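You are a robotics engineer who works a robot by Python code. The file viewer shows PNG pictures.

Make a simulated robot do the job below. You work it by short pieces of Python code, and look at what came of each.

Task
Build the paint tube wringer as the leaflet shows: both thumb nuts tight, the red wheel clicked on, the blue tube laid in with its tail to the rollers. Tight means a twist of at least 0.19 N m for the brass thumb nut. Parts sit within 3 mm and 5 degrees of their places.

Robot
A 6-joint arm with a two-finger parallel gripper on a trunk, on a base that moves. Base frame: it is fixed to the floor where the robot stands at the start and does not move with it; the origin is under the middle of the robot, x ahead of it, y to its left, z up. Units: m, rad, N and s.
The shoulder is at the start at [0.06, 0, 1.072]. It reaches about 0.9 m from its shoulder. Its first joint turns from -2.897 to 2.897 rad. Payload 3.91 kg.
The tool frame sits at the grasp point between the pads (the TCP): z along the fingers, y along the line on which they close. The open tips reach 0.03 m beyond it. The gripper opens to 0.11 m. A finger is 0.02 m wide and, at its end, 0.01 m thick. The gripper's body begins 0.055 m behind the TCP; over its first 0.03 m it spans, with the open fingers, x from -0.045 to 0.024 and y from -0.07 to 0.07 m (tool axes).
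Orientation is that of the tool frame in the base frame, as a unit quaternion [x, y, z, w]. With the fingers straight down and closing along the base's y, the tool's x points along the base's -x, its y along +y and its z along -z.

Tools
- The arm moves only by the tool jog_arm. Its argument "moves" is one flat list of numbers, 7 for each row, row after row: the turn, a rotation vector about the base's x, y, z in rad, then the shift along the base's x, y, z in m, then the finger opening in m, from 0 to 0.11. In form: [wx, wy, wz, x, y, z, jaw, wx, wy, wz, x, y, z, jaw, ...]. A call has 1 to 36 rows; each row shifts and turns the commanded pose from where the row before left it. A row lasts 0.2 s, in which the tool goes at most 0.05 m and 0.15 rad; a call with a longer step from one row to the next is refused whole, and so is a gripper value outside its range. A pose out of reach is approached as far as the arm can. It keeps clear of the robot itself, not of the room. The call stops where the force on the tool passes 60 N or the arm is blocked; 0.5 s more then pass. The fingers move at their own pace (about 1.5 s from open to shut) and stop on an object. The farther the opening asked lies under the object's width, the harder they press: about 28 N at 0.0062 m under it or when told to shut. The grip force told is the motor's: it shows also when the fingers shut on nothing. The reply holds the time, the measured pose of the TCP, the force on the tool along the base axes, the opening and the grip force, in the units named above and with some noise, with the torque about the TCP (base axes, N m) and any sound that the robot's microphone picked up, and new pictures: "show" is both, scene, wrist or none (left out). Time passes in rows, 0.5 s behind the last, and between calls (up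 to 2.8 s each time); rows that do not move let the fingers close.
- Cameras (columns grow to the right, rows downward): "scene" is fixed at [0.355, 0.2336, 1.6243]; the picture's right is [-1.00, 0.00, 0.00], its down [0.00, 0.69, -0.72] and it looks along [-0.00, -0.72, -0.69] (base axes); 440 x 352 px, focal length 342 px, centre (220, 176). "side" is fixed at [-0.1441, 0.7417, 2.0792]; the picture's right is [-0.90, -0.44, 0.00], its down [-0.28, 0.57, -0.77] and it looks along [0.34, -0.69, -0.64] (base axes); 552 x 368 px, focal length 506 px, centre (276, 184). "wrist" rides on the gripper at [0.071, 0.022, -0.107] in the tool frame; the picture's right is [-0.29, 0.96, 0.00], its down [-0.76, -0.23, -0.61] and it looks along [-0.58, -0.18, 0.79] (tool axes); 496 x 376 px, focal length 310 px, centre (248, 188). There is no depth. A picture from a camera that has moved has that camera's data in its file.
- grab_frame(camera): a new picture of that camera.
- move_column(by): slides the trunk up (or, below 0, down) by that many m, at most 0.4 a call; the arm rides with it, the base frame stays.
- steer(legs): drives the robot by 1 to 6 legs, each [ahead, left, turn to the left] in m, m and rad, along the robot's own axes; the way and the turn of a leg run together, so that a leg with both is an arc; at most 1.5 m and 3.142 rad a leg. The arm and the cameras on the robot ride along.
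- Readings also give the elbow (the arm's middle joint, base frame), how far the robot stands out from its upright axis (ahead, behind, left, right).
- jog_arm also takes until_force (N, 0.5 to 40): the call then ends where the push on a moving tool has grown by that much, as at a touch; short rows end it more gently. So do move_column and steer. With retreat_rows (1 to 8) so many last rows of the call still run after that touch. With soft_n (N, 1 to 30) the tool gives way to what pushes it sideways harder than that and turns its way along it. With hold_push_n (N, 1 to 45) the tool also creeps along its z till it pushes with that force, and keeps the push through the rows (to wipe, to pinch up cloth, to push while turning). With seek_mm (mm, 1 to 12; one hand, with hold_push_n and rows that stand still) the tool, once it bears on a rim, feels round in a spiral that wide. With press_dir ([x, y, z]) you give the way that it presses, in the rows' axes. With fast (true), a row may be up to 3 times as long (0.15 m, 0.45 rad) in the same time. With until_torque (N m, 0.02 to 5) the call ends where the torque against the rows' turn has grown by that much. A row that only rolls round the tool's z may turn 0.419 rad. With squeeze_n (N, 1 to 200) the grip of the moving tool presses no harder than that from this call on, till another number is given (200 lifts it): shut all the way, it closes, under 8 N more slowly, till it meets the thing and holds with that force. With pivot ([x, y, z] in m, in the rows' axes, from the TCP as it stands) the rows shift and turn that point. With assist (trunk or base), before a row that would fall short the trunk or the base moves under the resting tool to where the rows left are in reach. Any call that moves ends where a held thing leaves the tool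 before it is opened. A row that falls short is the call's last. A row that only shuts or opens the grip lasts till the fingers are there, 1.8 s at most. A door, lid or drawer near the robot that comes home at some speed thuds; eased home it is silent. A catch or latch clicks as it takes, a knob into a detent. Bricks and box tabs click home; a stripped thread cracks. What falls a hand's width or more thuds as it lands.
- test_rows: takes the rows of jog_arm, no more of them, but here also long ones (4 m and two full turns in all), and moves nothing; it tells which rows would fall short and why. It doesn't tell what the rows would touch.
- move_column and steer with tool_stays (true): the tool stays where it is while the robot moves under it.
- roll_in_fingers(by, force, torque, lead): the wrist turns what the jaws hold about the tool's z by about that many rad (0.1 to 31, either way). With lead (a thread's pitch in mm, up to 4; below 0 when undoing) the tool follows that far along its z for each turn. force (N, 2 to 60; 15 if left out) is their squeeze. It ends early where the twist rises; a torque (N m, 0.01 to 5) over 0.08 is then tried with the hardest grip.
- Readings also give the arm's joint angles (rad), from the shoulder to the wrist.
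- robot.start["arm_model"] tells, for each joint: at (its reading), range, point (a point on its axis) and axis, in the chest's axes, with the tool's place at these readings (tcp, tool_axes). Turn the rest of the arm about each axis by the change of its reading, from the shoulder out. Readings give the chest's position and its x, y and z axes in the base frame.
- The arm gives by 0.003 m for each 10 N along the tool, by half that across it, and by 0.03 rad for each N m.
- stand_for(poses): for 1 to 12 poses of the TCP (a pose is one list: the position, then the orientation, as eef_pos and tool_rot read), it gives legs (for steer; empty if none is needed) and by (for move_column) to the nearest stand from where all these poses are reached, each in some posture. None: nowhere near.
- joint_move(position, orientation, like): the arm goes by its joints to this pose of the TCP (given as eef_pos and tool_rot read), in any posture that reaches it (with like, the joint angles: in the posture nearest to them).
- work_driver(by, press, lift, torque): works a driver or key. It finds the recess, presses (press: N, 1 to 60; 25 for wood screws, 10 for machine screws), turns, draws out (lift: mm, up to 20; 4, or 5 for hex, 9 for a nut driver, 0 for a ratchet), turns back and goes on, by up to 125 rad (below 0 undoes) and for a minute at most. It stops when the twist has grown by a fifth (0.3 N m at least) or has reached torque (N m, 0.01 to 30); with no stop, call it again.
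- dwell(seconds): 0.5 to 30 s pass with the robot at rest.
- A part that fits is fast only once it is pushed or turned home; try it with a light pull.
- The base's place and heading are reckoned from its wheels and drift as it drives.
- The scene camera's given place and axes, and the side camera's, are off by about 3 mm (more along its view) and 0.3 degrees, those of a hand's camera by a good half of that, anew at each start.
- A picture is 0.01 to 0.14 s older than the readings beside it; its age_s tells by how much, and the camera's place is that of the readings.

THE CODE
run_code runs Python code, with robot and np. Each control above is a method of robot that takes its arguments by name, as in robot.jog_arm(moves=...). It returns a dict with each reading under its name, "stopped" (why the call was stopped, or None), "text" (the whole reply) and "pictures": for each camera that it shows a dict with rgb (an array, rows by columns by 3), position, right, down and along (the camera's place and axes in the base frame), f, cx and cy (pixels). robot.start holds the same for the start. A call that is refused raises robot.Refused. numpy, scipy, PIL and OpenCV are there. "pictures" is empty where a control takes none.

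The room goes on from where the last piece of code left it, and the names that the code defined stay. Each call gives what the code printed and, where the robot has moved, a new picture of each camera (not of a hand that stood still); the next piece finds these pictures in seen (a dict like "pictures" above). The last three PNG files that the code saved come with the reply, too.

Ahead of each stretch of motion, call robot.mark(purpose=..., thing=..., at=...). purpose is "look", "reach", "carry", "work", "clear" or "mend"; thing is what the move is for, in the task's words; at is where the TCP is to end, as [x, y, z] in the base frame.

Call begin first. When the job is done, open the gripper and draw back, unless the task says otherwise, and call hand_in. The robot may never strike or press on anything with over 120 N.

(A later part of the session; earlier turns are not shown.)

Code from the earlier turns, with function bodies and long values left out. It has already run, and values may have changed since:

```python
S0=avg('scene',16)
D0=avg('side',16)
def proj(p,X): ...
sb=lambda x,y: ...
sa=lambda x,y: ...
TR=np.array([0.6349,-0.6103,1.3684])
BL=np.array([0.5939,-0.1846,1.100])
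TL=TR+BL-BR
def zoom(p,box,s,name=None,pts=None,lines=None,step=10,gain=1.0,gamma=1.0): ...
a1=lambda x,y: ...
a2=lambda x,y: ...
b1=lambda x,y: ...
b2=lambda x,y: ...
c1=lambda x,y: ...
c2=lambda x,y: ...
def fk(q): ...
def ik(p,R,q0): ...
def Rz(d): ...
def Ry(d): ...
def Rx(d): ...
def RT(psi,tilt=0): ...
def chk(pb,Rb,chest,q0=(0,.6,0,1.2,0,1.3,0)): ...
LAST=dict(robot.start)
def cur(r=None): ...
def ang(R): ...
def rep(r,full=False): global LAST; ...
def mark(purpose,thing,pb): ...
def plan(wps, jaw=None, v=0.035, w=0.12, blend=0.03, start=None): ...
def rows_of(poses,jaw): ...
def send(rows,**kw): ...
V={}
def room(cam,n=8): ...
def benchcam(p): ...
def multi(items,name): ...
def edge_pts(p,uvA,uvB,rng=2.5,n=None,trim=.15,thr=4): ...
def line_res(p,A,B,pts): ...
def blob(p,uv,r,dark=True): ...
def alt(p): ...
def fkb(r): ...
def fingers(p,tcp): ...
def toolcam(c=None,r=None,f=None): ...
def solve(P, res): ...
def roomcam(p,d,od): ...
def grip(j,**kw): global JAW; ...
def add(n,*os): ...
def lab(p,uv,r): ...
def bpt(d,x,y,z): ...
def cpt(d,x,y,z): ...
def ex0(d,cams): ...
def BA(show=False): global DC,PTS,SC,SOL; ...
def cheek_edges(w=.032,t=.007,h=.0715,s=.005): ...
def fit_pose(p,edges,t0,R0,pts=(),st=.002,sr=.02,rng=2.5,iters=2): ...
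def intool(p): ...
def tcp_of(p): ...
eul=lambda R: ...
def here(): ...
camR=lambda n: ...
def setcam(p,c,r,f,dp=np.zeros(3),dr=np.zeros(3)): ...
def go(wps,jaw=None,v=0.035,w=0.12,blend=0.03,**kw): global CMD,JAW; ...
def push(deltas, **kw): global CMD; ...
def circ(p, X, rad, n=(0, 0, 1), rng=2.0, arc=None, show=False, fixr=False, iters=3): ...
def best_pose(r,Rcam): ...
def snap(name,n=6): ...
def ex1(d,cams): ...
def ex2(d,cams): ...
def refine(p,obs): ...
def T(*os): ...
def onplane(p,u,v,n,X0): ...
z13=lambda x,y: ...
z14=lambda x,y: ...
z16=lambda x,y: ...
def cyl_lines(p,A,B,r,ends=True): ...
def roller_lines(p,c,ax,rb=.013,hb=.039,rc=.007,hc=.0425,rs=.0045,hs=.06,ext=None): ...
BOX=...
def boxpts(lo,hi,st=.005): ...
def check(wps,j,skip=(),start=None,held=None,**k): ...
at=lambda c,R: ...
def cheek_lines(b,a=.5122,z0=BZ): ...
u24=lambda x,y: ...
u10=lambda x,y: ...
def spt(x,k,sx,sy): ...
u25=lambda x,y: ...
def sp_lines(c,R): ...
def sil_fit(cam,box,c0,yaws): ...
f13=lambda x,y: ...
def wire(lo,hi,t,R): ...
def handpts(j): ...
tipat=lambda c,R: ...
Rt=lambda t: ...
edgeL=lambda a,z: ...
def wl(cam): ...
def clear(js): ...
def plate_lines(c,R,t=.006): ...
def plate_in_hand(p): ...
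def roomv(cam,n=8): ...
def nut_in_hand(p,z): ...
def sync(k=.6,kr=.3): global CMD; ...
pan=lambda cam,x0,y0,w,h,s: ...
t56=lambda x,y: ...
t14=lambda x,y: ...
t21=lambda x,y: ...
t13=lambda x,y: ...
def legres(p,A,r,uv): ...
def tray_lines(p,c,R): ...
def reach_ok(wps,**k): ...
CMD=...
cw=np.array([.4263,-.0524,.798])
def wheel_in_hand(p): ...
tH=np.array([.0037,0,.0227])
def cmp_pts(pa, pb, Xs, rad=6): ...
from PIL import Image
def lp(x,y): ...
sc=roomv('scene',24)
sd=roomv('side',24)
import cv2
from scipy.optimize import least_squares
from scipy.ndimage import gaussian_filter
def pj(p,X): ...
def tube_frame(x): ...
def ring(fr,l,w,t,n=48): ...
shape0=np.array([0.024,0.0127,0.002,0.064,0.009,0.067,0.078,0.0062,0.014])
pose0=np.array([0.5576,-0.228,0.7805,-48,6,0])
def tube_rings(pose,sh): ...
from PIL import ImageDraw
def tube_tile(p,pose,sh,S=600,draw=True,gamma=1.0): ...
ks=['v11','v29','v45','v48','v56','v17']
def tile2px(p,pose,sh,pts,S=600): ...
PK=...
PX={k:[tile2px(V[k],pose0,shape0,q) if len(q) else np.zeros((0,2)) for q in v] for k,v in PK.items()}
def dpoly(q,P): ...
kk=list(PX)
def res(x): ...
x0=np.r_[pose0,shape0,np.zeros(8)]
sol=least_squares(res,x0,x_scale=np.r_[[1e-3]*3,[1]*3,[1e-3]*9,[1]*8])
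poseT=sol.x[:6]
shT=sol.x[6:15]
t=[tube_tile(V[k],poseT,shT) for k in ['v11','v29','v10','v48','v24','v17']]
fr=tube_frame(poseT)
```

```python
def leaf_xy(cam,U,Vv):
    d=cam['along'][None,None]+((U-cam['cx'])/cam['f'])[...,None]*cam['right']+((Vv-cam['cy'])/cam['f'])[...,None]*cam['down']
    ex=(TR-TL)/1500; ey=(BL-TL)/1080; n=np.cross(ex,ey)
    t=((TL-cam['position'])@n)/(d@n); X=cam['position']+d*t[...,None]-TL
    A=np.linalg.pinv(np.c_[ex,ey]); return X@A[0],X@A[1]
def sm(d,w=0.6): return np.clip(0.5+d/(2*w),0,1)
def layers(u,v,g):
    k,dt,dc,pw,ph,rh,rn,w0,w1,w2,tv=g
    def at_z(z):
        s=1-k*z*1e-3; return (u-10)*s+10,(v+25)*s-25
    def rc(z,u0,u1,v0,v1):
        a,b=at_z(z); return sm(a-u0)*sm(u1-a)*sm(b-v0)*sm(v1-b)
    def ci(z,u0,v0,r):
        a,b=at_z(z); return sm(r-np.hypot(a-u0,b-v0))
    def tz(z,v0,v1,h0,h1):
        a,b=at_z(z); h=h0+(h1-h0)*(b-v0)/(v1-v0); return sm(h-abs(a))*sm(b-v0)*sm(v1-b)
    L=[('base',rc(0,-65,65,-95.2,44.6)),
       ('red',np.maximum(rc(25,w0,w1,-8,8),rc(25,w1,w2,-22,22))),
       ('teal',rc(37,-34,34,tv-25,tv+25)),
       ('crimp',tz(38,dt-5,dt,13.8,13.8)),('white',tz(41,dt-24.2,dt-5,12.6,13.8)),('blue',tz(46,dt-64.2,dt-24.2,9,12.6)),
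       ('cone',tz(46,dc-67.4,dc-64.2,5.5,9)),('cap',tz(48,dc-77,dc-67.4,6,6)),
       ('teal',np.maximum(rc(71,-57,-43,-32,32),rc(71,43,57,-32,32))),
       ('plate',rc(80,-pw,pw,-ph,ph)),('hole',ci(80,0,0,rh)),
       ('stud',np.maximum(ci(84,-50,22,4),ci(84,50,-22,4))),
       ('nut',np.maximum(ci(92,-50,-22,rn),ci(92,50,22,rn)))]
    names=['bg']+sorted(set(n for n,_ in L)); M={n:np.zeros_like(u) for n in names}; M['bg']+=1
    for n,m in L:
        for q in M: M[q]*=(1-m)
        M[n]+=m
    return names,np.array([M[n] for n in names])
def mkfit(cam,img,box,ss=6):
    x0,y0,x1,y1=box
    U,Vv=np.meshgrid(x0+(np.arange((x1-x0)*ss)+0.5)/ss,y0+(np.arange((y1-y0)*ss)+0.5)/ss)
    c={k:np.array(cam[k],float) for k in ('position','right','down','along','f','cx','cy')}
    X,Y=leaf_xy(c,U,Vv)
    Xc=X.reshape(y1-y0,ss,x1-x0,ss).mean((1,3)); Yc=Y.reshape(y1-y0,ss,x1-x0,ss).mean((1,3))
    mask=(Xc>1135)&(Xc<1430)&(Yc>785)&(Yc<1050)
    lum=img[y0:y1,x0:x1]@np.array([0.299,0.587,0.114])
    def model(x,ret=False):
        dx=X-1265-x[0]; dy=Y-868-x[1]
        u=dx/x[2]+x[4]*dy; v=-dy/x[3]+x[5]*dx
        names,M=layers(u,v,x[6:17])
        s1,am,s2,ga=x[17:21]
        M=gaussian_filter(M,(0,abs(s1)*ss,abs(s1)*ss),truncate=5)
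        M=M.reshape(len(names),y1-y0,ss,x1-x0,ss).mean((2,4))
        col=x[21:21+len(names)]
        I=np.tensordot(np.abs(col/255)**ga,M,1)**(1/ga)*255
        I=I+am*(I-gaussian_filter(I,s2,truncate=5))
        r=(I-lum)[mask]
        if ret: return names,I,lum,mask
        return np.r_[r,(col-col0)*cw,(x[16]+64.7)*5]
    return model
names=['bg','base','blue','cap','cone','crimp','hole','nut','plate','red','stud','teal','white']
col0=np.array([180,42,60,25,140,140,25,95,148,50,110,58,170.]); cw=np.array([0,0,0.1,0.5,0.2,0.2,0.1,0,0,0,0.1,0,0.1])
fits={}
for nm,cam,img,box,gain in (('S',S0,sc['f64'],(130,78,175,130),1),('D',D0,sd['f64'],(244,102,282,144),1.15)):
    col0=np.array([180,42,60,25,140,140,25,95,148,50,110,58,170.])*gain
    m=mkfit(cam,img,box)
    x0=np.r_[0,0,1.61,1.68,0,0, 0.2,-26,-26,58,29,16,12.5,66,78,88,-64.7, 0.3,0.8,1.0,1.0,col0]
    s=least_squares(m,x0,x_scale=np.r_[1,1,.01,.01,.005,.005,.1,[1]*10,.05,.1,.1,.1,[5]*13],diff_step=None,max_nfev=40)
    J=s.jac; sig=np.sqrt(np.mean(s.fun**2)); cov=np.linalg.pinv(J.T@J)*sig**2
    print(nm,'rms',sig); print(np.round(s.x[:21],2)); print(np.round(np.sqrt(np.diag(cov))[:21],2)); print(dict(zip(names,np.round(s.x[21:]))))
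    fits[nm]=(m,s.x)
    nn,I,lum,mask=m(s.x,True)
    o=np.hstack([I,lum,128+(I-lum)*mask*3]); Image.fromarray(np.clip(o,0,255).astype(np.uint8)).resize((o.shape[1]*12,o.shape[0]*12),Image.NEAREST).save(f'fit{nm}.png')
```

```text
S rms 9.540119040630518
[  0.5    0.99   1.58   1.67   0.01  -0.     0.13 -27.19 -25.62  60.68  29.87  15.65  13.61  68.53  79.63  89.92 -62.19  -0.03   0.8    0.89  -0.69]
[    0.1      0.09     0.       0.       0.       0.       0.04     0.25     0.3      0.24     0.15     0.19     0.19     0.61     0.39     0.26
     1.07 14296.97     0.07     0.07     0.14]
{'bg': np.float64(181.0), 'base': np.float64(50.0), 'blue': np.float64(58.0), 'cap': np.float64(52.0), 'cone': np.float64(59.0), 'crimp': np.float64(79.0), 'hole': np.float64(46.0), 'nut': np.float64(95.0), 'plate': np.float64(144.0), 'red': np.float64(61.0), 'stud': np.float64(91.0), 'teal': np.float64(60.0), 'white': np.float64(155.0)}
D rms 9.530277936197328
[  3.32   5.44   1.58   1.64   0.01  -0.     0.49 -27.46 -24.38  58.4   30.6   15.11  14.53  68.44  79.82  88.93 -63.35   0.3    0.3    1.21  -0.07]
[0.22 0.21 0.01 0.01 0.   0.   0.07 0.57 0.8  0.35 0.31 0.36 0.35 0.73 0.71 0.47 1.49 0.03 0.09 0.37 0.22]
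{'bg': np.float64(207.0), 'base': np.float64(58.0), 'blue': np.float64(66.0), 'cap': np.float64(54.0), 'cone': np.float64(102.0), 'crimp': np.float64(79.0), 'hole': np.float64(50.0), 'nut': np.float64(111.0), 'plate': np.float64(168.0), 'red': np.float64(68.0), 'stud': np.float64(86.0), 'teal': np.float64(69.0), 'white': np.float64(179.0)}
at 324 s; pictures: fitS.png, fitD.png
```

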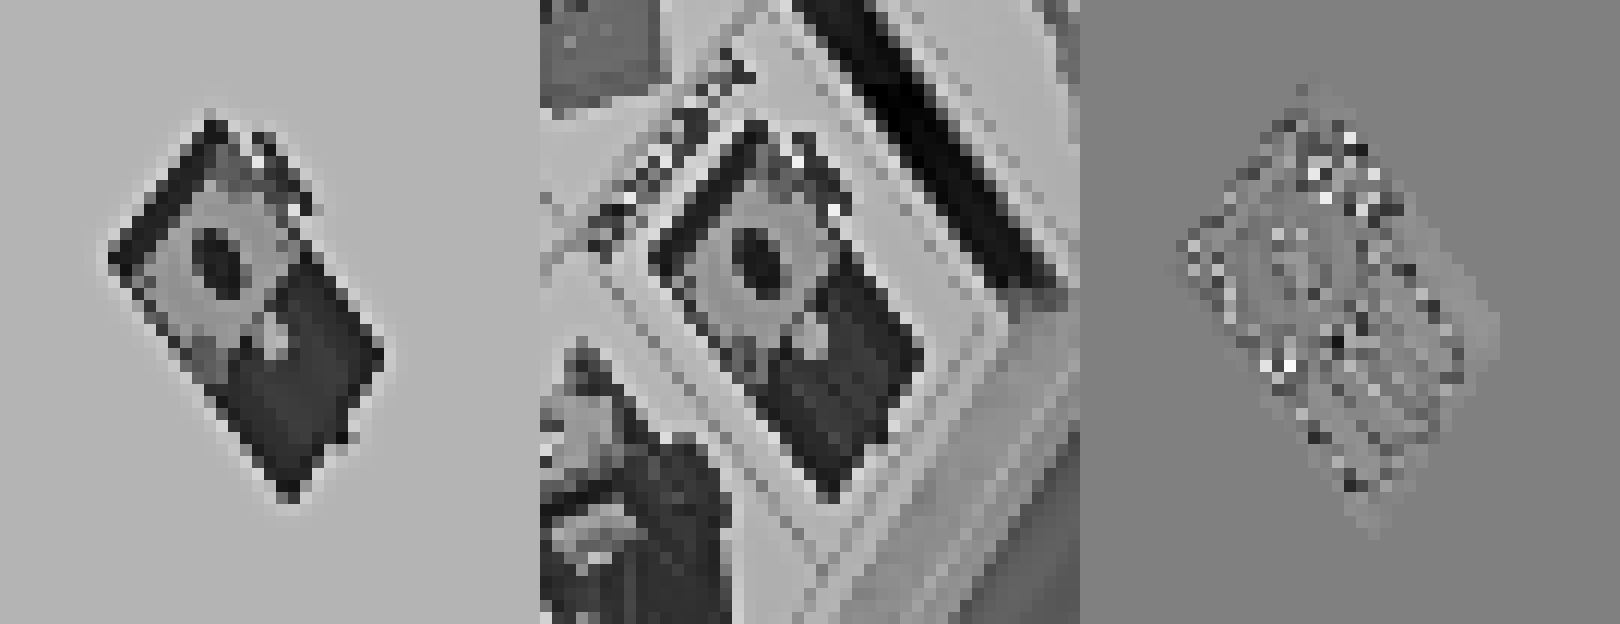

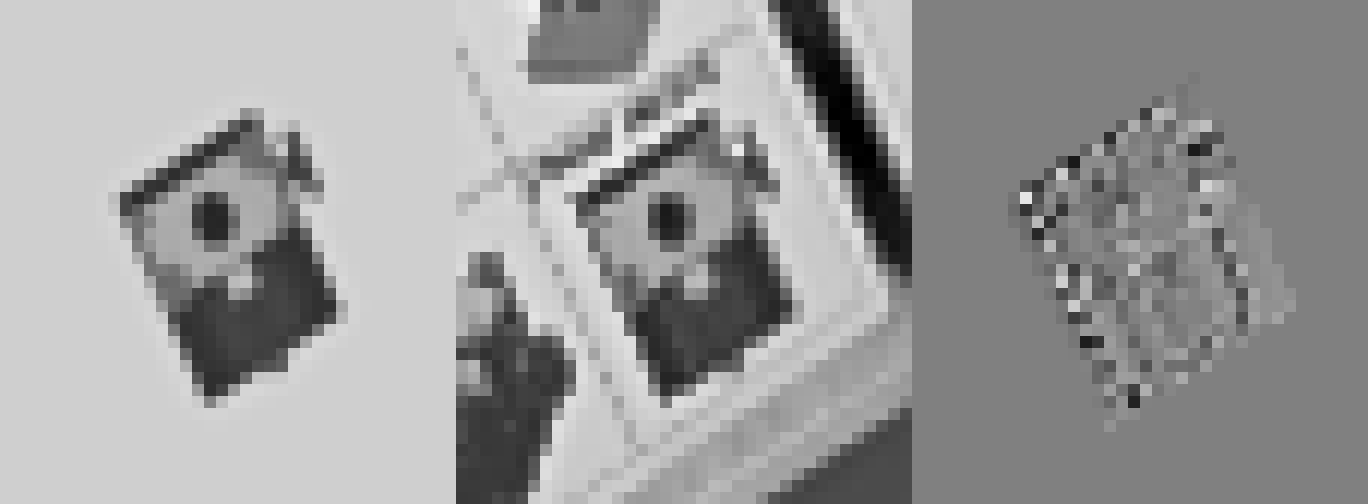

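```python
p=snap('v71')
p=V['v71']
img=p['f64']; red=(img[...,0]-img[...,1]*1.9)
m=(red>15).astype(np.uint8)
n,lab,st,cen=cv2.connectedComponentsWithStats(m); i=lab[140,250]
cs,_=cv2.findContours((lab==i).astype(np.uint8),cv2.RETR_EXTERNAL,cv2.CHAIN_APPROX_NONE)
c=cs[0][:,0,:]+0.5; cc=c.mean(0); c=c+0.3*(c-cc)/np.linalg.norm(c-cc,axis=1)[:,None]
c=c[(c-cc)@np.array([0.5,0.87])<5]
def wc(x,r=0.022):
    th=np.linspace(0,2*np.pi,120,endpoint=False); return np.c_[x[0]+r*np.cos(th),x[1]+0*th,x[2]+r*np.sin(th)]
s=least_squares(lambda x:np.concatenate([dpoly(q,pj(p,wc(x))) for q in c[::3]]),[0.512,-0.42,0.82],x_scale=1e-3)
print('wheel outer face',s.x,np.std(s.fun), 'u',(-0.3317-s.x[1])*1000)
zoom(p,(170,80,350,230),6,'w.png',pts=[tuple(q) for q in pj(p,wc(s.x))[::6]],gamma=0.7)
zoom(V['v62'],(60,40,500,260),3.5,'f.png',gamma=0.7)
zoom(V['v66'],(130,20,400,250),5,'g.png',gamma=0.7)
print(LAST['text'])
```

```text
v71 cmd [ 0.5111 -0.4328  0.8386] [90.  47.1  0. ] | actual [ 0.511  -0.4328  0.8374] [89.91 47.13 -0.09]
wheel outer face [ 0.5131 -0.4087  0.8154] 0.8342944024902075 u 76.96459567460728
Traceback (most recent call last):
  File "code107", line 14, in <module>
    zoom(p,(170,80,350,230),6,'w.png',pts=[tuple(q) for q in pj(p,wc(s.x))[::6]],gamma=0.7)
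    ~~~~^^^^^^^^^^^^^^^^^^^^^^^^^^^^^^^^^^^^^^^^^^^^^^^^^^^^^^^^^^^^^^^^^^^^^^^^^^^^^^^^^^^
  File "code4", line 20, in zoom
    x,y=T(X); d.line([x-4,y,x+4,y],fill=(255,0,255)); d.line([x,y-4,x,y+4],fill=(255,0,255))
        ~^^^
  File "code4", line 17, in <lambda>
    T=lambda X:(proj(p,X)-box[:2])*s
                ~~~~^^^^^
  File "code2", line 19, in proj
    d=np.asarray(X,float)-p['position']
      ~~~~~~~~~~~~~~~~~~~^~~~~~~~~~~~~~
ValueError: operands could not be broadcast together with shapes (2,) (3,)
at 324 s; pictures: none, as the robot has not moved
```

```python
zoom(p,(170,80,350,230),7,'w.png',pts=list(wc(s.x)[::6]),gamma=0.7)
zoom(V['v62'],(60,40,496,260),3,'f.png',gamma=0.7)
zoom(V['v66'],(130,20,400,250),5,'g.png',gamma=0.7)
print(LAST['text']); print(tH, CMD[0]+CMD[1]@tH)
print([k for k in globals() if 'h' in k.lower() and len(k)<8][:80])
```

```text
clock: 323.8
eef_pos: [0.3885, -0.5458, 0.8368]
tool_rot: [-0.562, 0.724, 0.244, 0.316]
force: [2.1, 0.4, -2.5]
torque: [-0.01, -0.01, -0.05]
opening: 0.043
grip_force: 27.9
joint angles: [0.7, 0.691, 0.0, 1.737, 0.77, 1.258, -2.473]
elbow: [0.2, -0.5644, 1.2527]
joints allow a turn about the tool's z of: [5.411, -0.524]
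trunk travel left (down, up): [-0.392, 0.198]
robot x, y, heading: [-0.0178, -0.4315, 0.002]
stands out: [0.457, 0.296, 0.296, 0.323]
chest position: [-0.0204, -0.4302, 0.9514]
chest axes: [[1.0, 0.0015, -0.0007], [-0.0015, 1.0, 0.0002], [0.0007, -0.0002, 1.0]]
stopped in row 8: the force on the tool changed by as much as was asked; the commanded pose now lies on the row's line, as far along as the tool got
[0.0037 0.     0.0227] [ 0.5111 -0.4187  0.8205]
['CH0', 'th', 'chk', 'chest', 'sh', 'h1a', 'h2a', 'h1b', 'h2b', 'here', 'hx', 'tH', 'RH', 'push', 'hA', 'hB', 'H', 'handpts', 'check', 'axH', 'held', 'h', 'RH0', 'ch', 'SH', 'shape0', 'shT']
at 324 s; pictures: w.png, f.png, g.png
```

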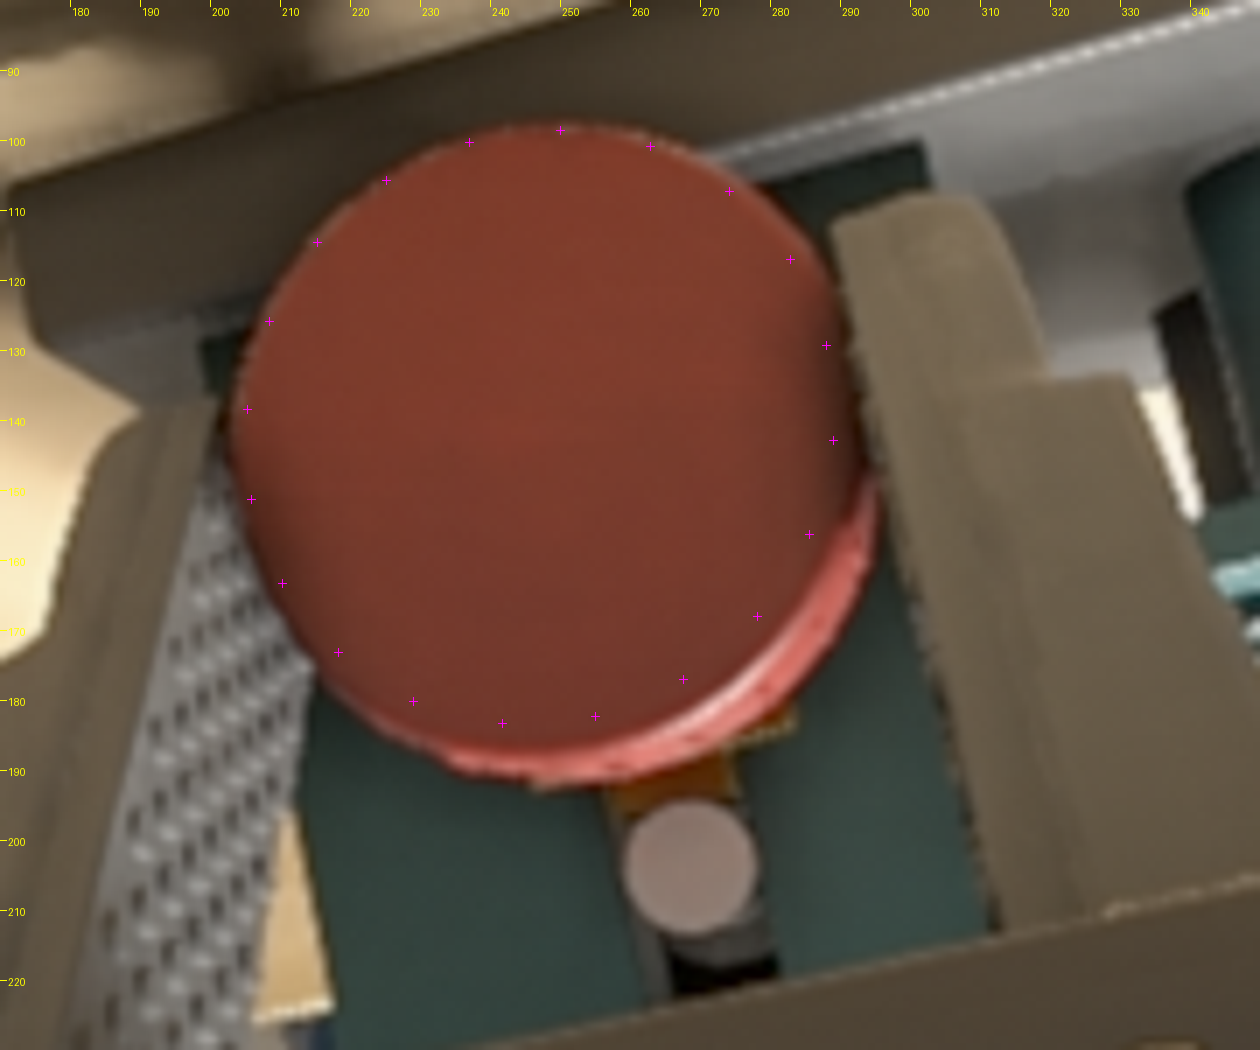

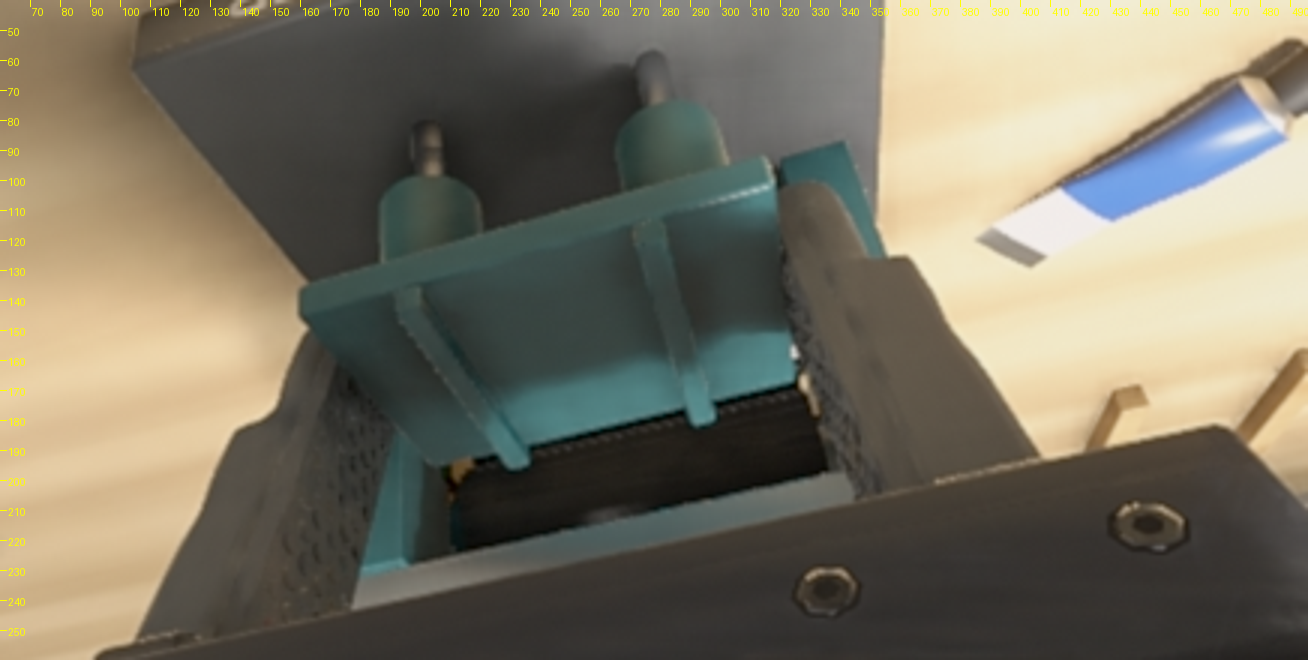

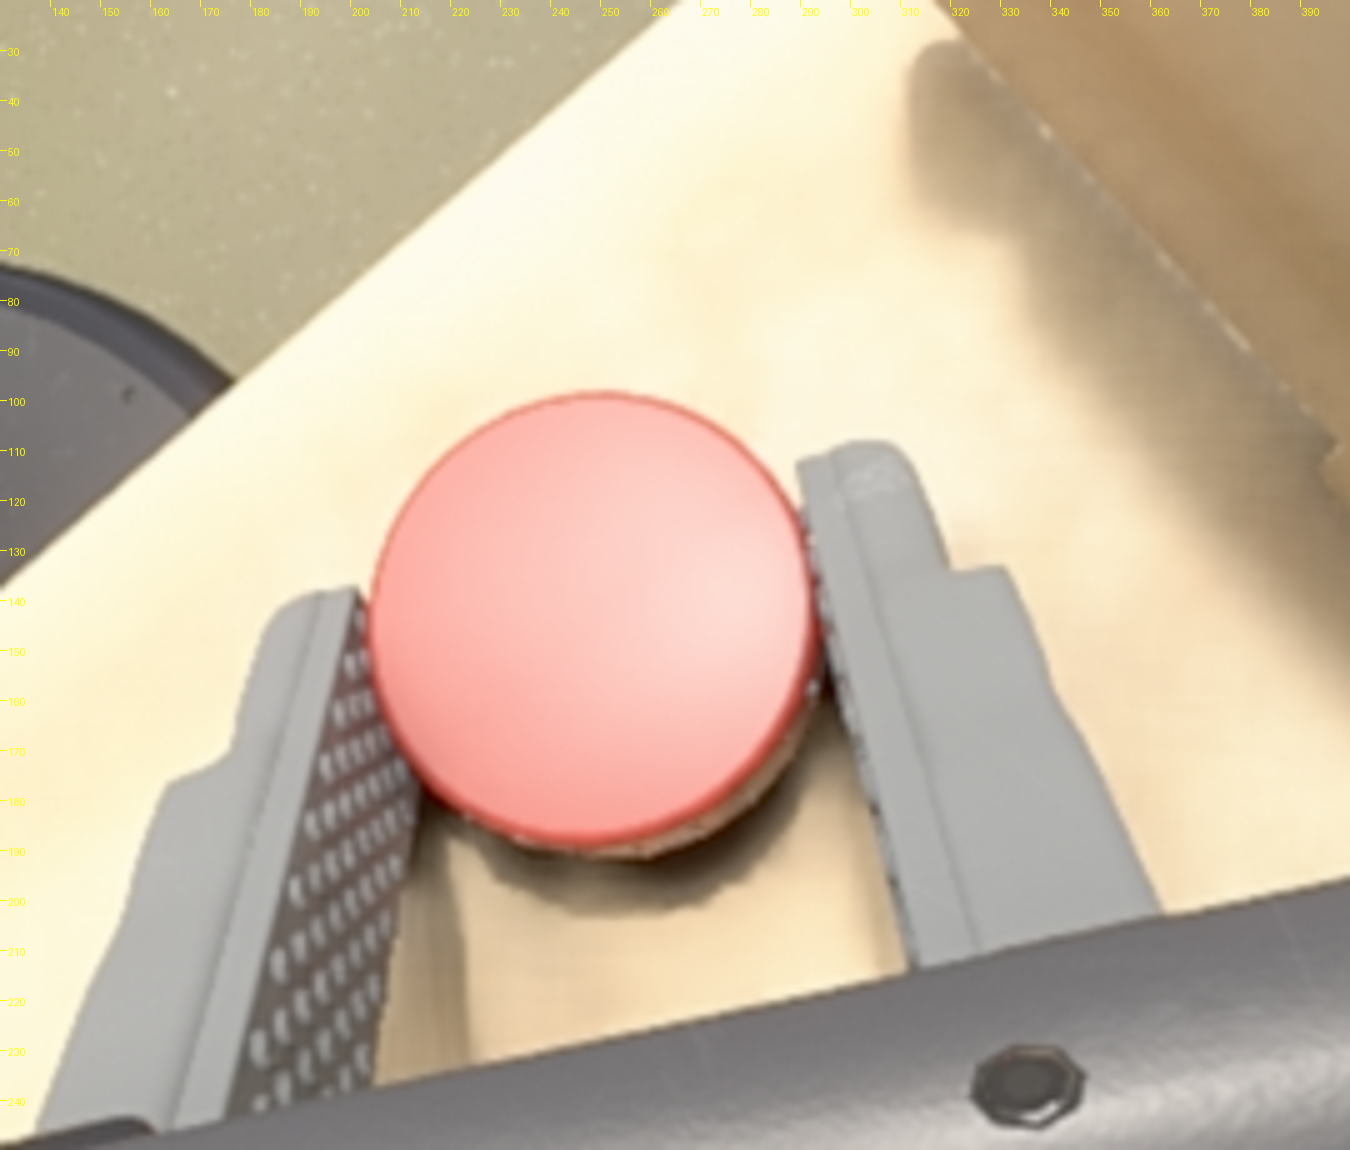

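```python
fr=tube_frame(poseT); G=fr[0]+fr[1]*0.062; print(G)
R0=CMD[1]; P0=CMD[0]
wps=[(P0-0.045*R0[:,2],R0),
     (np.array([0.503,-0.455,0.925]),RT(72,36)),
     (np.array([0.492,-0.33,0.955]),RT(15,12)),
     (np.array([0.510,-0.205,0.945]),RT(-40,0)),
     (np.array([G[0],G[1],0.90]),RT(-48.5,0)),
     (np.array([G[0],G[1],0.845]),RT(-48.5,0))]
BOX['wheel']=([0.490,-0.4195,0.798],[0.534,-0.399,0.843])
print(check(wps,0.056,skip=('wheel','shaft')))
print(check(wps[1:],0.056,start=wps[0]))
print(check([(np.array([G[0],G[1],0.8135]),RT(-48.5,0))],0.04,start=wps[-1],skip=('tube','bench')))
print(reach_ok(wps+[(np.array([G[0],G[1],0.8135]),RT(-48.5,0))]))
pl=plan(wps,jaw=0.056); print(type(pl),len(pl)); 
import dis; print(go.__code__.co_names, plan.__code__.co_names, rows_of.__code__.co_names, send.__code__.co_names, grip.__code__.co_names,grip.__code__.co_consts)
```

```text
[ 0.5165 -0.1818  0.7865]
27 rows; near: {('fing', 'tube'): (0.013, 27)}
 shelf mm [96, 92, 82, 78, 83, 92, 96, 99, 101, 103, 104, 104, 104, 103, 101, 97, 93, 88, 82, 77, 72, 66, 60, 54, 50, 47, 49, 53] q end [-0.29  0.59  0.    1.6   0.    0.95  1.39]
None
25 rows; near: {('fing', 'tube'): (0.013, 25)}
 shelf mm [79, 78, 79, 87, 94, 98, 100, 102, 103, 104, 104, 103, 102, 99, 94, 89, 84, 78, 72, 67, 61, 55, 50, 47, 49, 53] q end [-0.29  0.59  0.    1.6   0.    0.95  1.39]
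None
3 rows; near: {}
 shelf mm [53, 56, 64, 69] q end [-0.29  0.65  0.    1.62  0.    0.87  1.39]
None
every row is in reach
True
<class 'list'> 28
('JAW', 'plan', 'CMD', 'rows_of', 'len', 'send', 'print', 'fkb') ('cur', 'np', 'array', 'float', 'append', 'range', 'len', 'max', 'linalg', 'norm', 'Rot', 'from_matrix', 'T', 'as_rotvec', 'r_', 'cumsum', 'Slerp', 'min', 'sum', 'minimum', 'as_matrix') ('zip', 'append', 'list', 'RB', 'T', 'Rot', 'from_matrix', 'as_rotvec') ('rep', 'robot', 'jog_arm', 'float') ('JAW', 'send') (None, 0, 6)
at 324 s; pictures: scene, wrist, side
```

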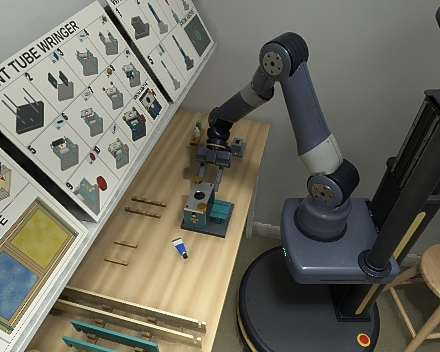

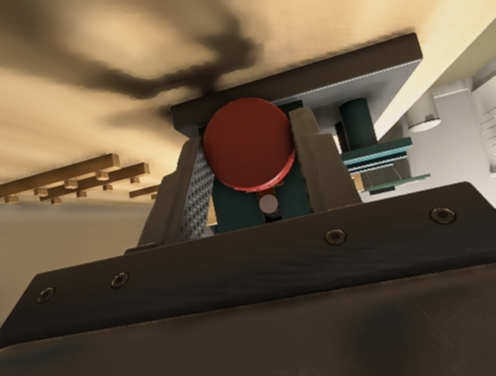

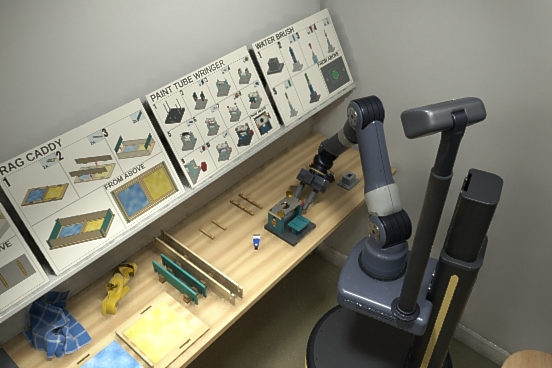

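```python
mark('clear','red wheel',wps[0][0])
grip(0.056)
print(LAST['opening'],LAST['force'])
go(wps[:1],v=0.025)
snap('v72')
assert LAST['stopped'] is None
mark('reach','blue tube',np.array([G[0],G[1],0.8135]))
go(wps[1:],jaw=0.04)
print(LAST['text'])
p=snap('v73'); p=V['v73']
zoom(V['v72'],(100,0,400,230),4,'a.png',gamma=0.7)
Image.fromarray(tube_tile(p,poseT,shT,S=1000)).save('b.png')
```

```text
t 324.4 p [ 0.5104 -0.4337  0.8384] ang [90.01 47.08 -0.16] F [-0.1 -0.3 -0.4] T [ 0.   -0.04  0.01] open 0.0559 grip 0.2 stop None {'mean force': [0.6, 0.17, -0.18], "joints allow a turn about the tool's z of": [5.411, -0.524]}
0.0559 [-0.2, -0.3, -0.4]
t 325.9 p [ 0.511  -0.4674  0.8681] ang [90.01 47.08 -0.16] F [-0.1 -0.   0.7] T [ 0.   -0.02  0.03] open 0.0559 grip 0.1 stop None {"joints allow a turn about the tool's z of": [5.411, -0.524]}
v72 cmd [ 0.5111 -0.4658  0.8693] [90.  47.1  0. ] | actual [ 0.5108 -0.4662  0.8676] [89.91 47.13 -0.08]
t 331.9 p [ 0.5172 -0.183   0.8442] ang [-48.53  -0.02  -0.41] F [ 0.2 -0.3  0.3] T [-0.01 -0.   -0.04] open 0.0399 grip 0.0 stop None {"joints allow a turn about the tool's z of": [1.571, -4.363]}
clock: 331.9
eef_pos: [0.456, -0.3051, 0.8442]
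tool_rot: [0.521, 0.853, -0.003, -0.002]
force: [0.1, -0.3, 0.3]
torque: [-0.01, 0.0, -0.04]
opening: 0.0399
grip_force: 0.0
joint angles: [-0.291, 0.599, 0.0, 1.593, -0.002, 0.955, 1.393]
elbow: [0.2117, -0.3784, 1.2732]
joints allow a turn about the tool's z of: [1.571, -4.363]
trunk travel left (down, up): [-0.392, 0.198]
robot x, y, heading: [-0.0178, -0.4315, 0.002]
stands out: [0.539, 0.296, 0.296, 0.296]
chest position: [-0.0197, -0.4293, 0.952]
chest axes: [[1.0, 0.0016, -0.0007], [-0.0016, 1.0, -0.0007], [0.0007, 0.0007, 1.0]]
v73 cmd [ 0.5165 -0.1818  0.845 ] [-48.5  -0.    0. ] | actual [ 0.5177 -0.1816  0.8437] [-48.6    0.08  -0.41]
at 332 s; pictures: scene, wrist, side, a.png, b.png
```

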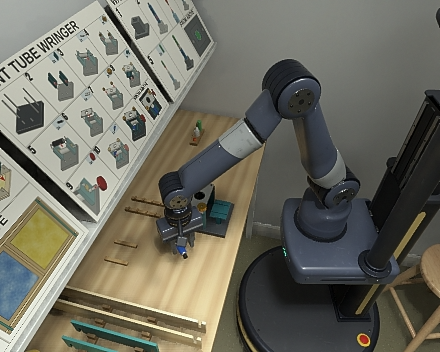

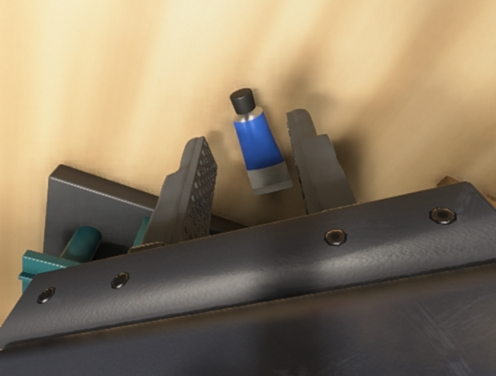

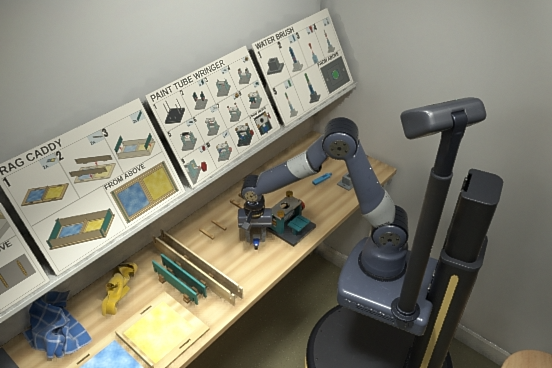

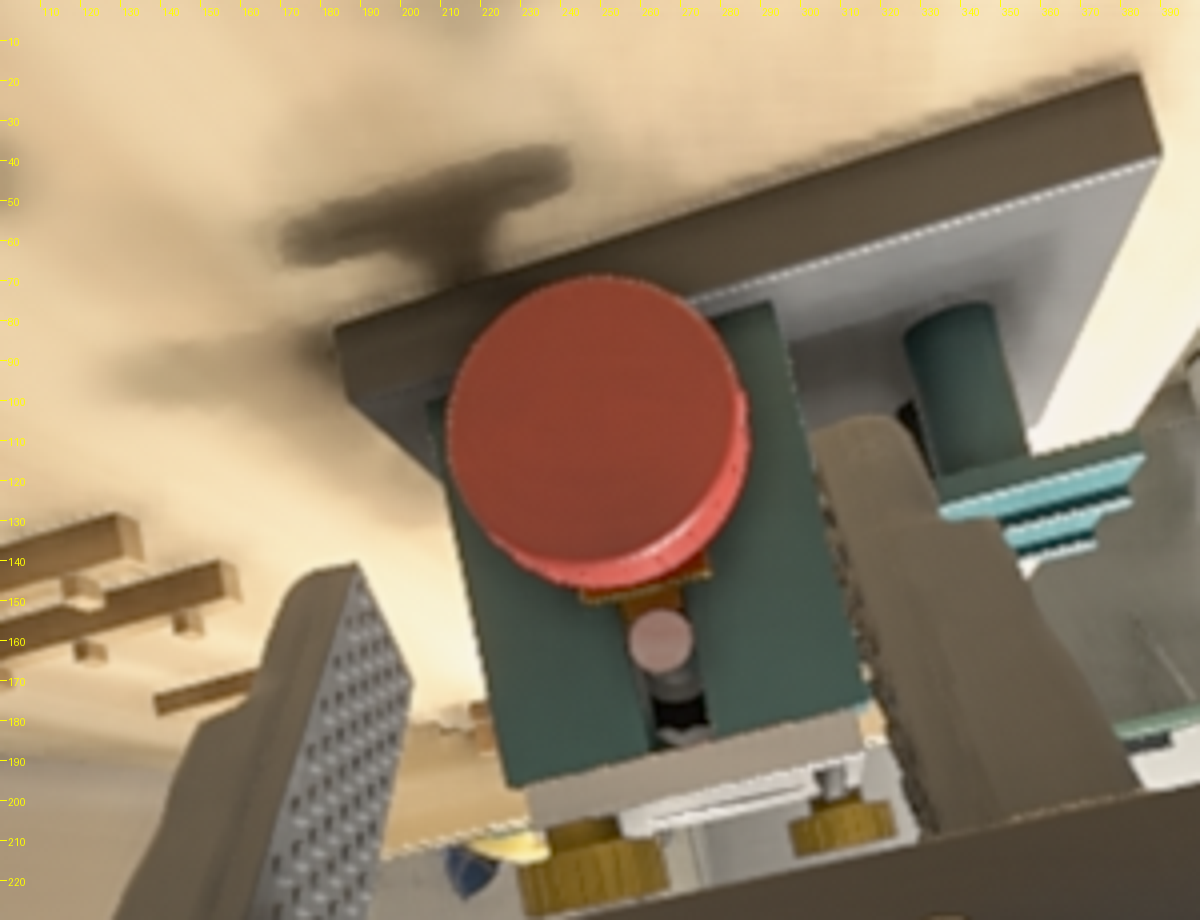

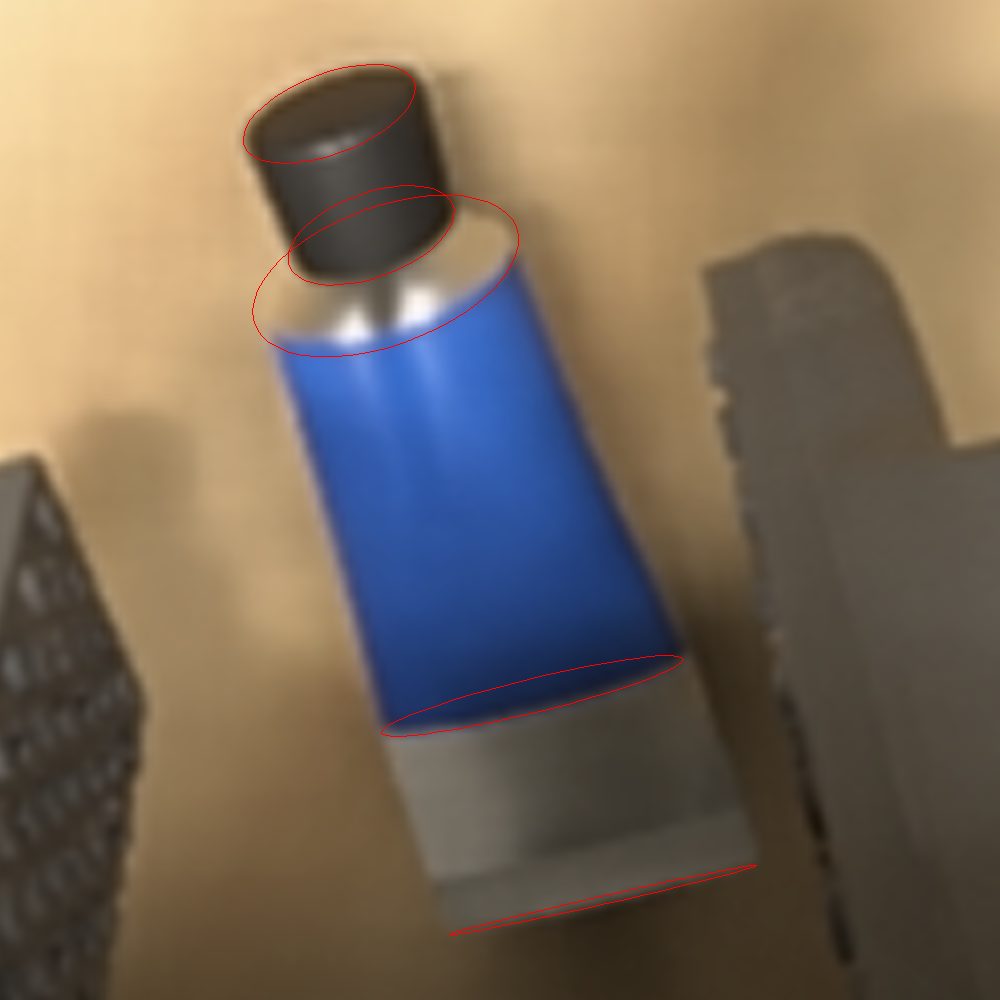

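```python
p=V['v72']
def circ3(c,r,n=40):
    th=np.linspace(0,2*np.pi,n); return np.c_[c[0]+r*np.cos(th),c[1]+r*np.sin(th),c[2]+0*th]
pts=[np.array([a,b,z]) for a in (0.483,0.541) for b in (-0.39,-0.273) for z in (0.875,)]
pts+=[np.array([0.4902+d,-0.2818,z]) for d in (-0.0125,0.0125) for z in (0.875,0.885)]
pts+=[np.array([0.5342+d,-0.3818,z]) for d in (-0.0125,0.0125) for z in (0.875,0.885)]
pts+=[np.array([0.4902,-0.3818,z]) for z in (0.875,0.8804)]
zoom(p,(220,170,335,235),13,'a.png',pts=pts)
sc=roomv('scene',8); sd=roomv('side',8)
zoom(sd,(235,175,325,260),12,'b.png')
```

```text
at 332 s; pictures: a.png, b.png
```

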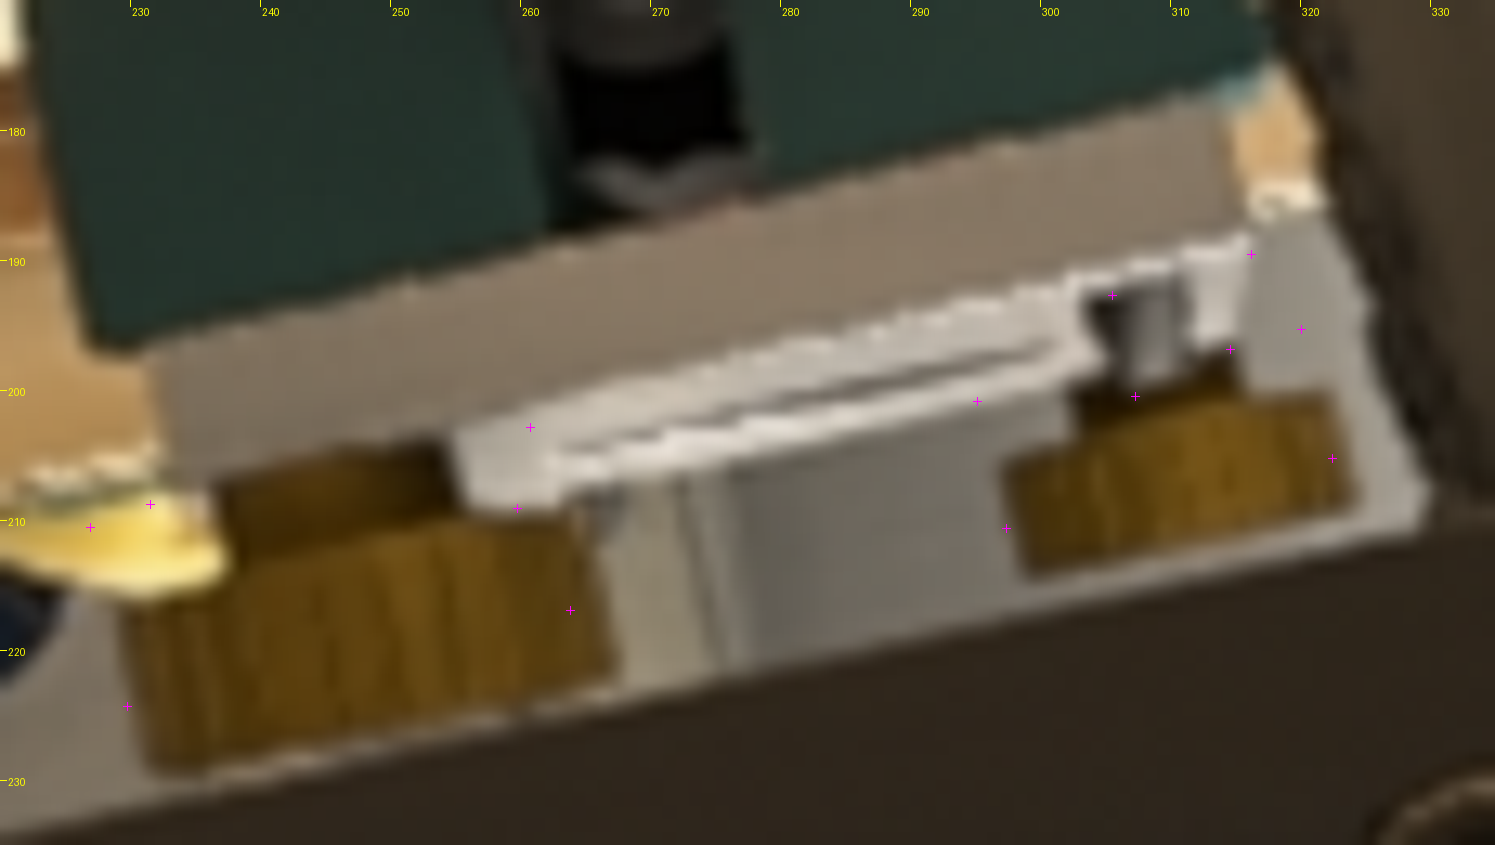

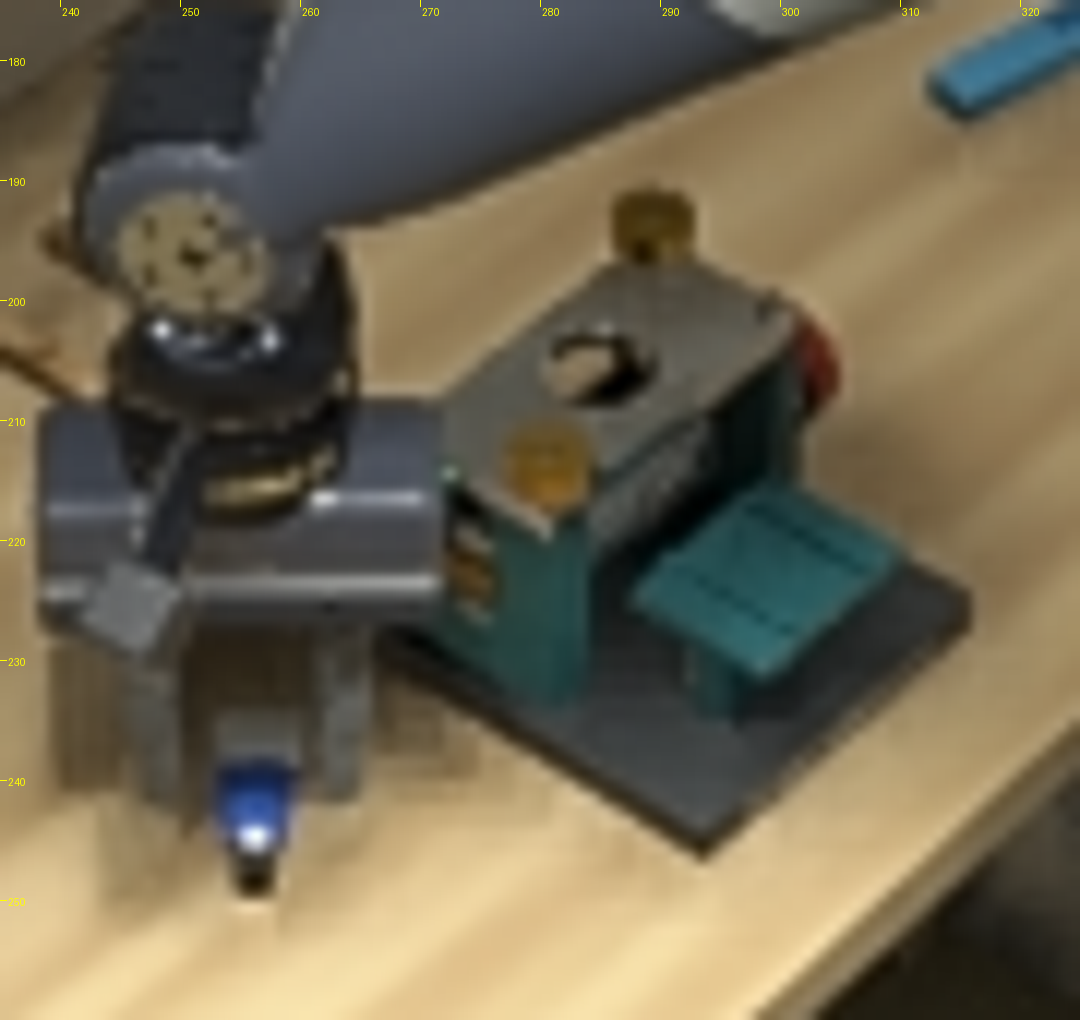

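```python
pk=[[(452,932),(757,862)],[(386,735),(540,705),(686,655)],[(272,335),(330,343),(400,330),(470,298),(517,258)],[(295,262),(325,281),(390,270),(440,238),(453,205)],[(246,135),(290,90),(350,70),(410,70),(425,92),(330,150)]]
PX['v73']=[tile2px(V['v73'],poseT,shT,q,S=1000) for q in pk]
PX['v48'][2]=PX['v48'][2][[0,2,4]]
kk=list(PX)
x0=np.r_[poseT,shT,np.zeros(2*len(kk))]
sol=least_squares(res,x0,x_scale=np.r_[[1e-3]*3,[1]*3,[1e-3]*9,[1]*2*len(kk)])
print(sol.x[:6], sol.x[6:15]*1000, sol.x[15:], np.sqrt(np.mean(sol.fun**2)))
poseT=sol.x[:6]; shT=sol.x[6:15]
fr=tube_frame(poseT); print([fr[0]+fr[1]*l for l in (0,shT[0],0.062,shT[3],shT[6])])
p=V['v73']
# base corner, bottom and top, for the bench height
zoom(p,(35,150,115,230),12,'a.png',pts=[np.array([0.417,-0.2667,z]) for z in (0.779,0.781,0.795)],gamma=0.8)
P,Rr=tcp_of(p)
zoom(p,(170,80,330,200),8,'b.png',pts=[P+Rr@np.array([x,y,0.03]) for x in (-0.01,0.01) for y in (-0.02,0.02)]+list(np.vstack(tube_rings(poseT,shT))[::4]),gamma=0.8)
```

```text
[  0.5573  -0.2279   0.78   -48.5214   5.8503   0.1451] [24.1422 12.621   1.976  64.3554  9.5987 67.5288 76.9265  6.0188 13.7706] [ 0.207   0.6354 -0.0986 -0.5085  0.8288  1.1374 -0.1216 -0.0366  0.3455 -0.3301] 0.38843416741687253
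[array([ 0.5573, -0.2279,  0.78  ]), array([ 0.5413, -0.2099,  0.7825]), array([ 0.5164, -0.1817,  0.7863]), array([ 0.5149, -0.1799,  0.7866]), array([ 0.5066, -0.1706,  0.7878])]
Traceback (most recent call last):
  File "code112", line 14, in <module>
    P,Rr=tcp_of(p)
    ^^^^
ValueError: too many values to unpack (expected 2)
at 332 s; pictures: a.png
```

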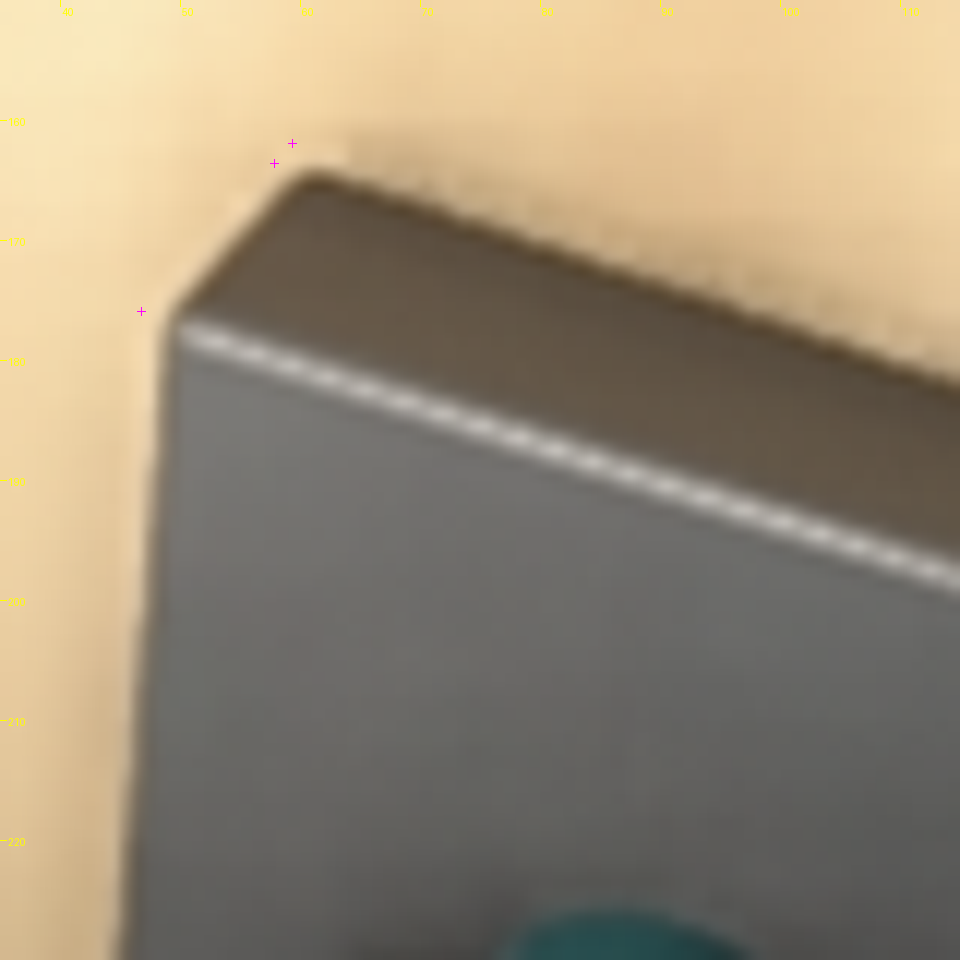

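```python
G=fr[0]+fr[1]*0.0635
tgt=CMD[0]+np.array([G[0]-0.5177,G[1]+0.1816,0.8127-0.8437])
mark('reach','blue tube',np.array([G[0],G[1],0.8127]))
go([(tgt,RT(-48.5,0))],v=0.012)
snap('v74'); p=V['v74']
print(tcp_of(p))
zoom(p,(160,80,340,220),7,'b.png',pts=list(np.vstack(tube_rings(poseT,shT))[::4]),gamma=0.7)
```

```text
t 333.4 p [ 0.514  -0.1806  0.8152] ang [-48.47   0.08  -0.35] F [ 0.2 -0.3  0.4] T [ 0.01 -0.02 -0.01] open 0.0399 grip 0.0 stop None {"joints allow a turn about the tool's z of": [1.571, -4.363]}
v74 cmd [ 0.5142 -0.1808  0.814 ] [-48.5  -0.    0. ] | actual [ 0.5145 -0.1802  0.8142] [-48.58   0.09  -0.4 ]
[ 0.5145 -0.1802  0.8142]
at 333 s; pictures: scene, wrist, side, b.png
```

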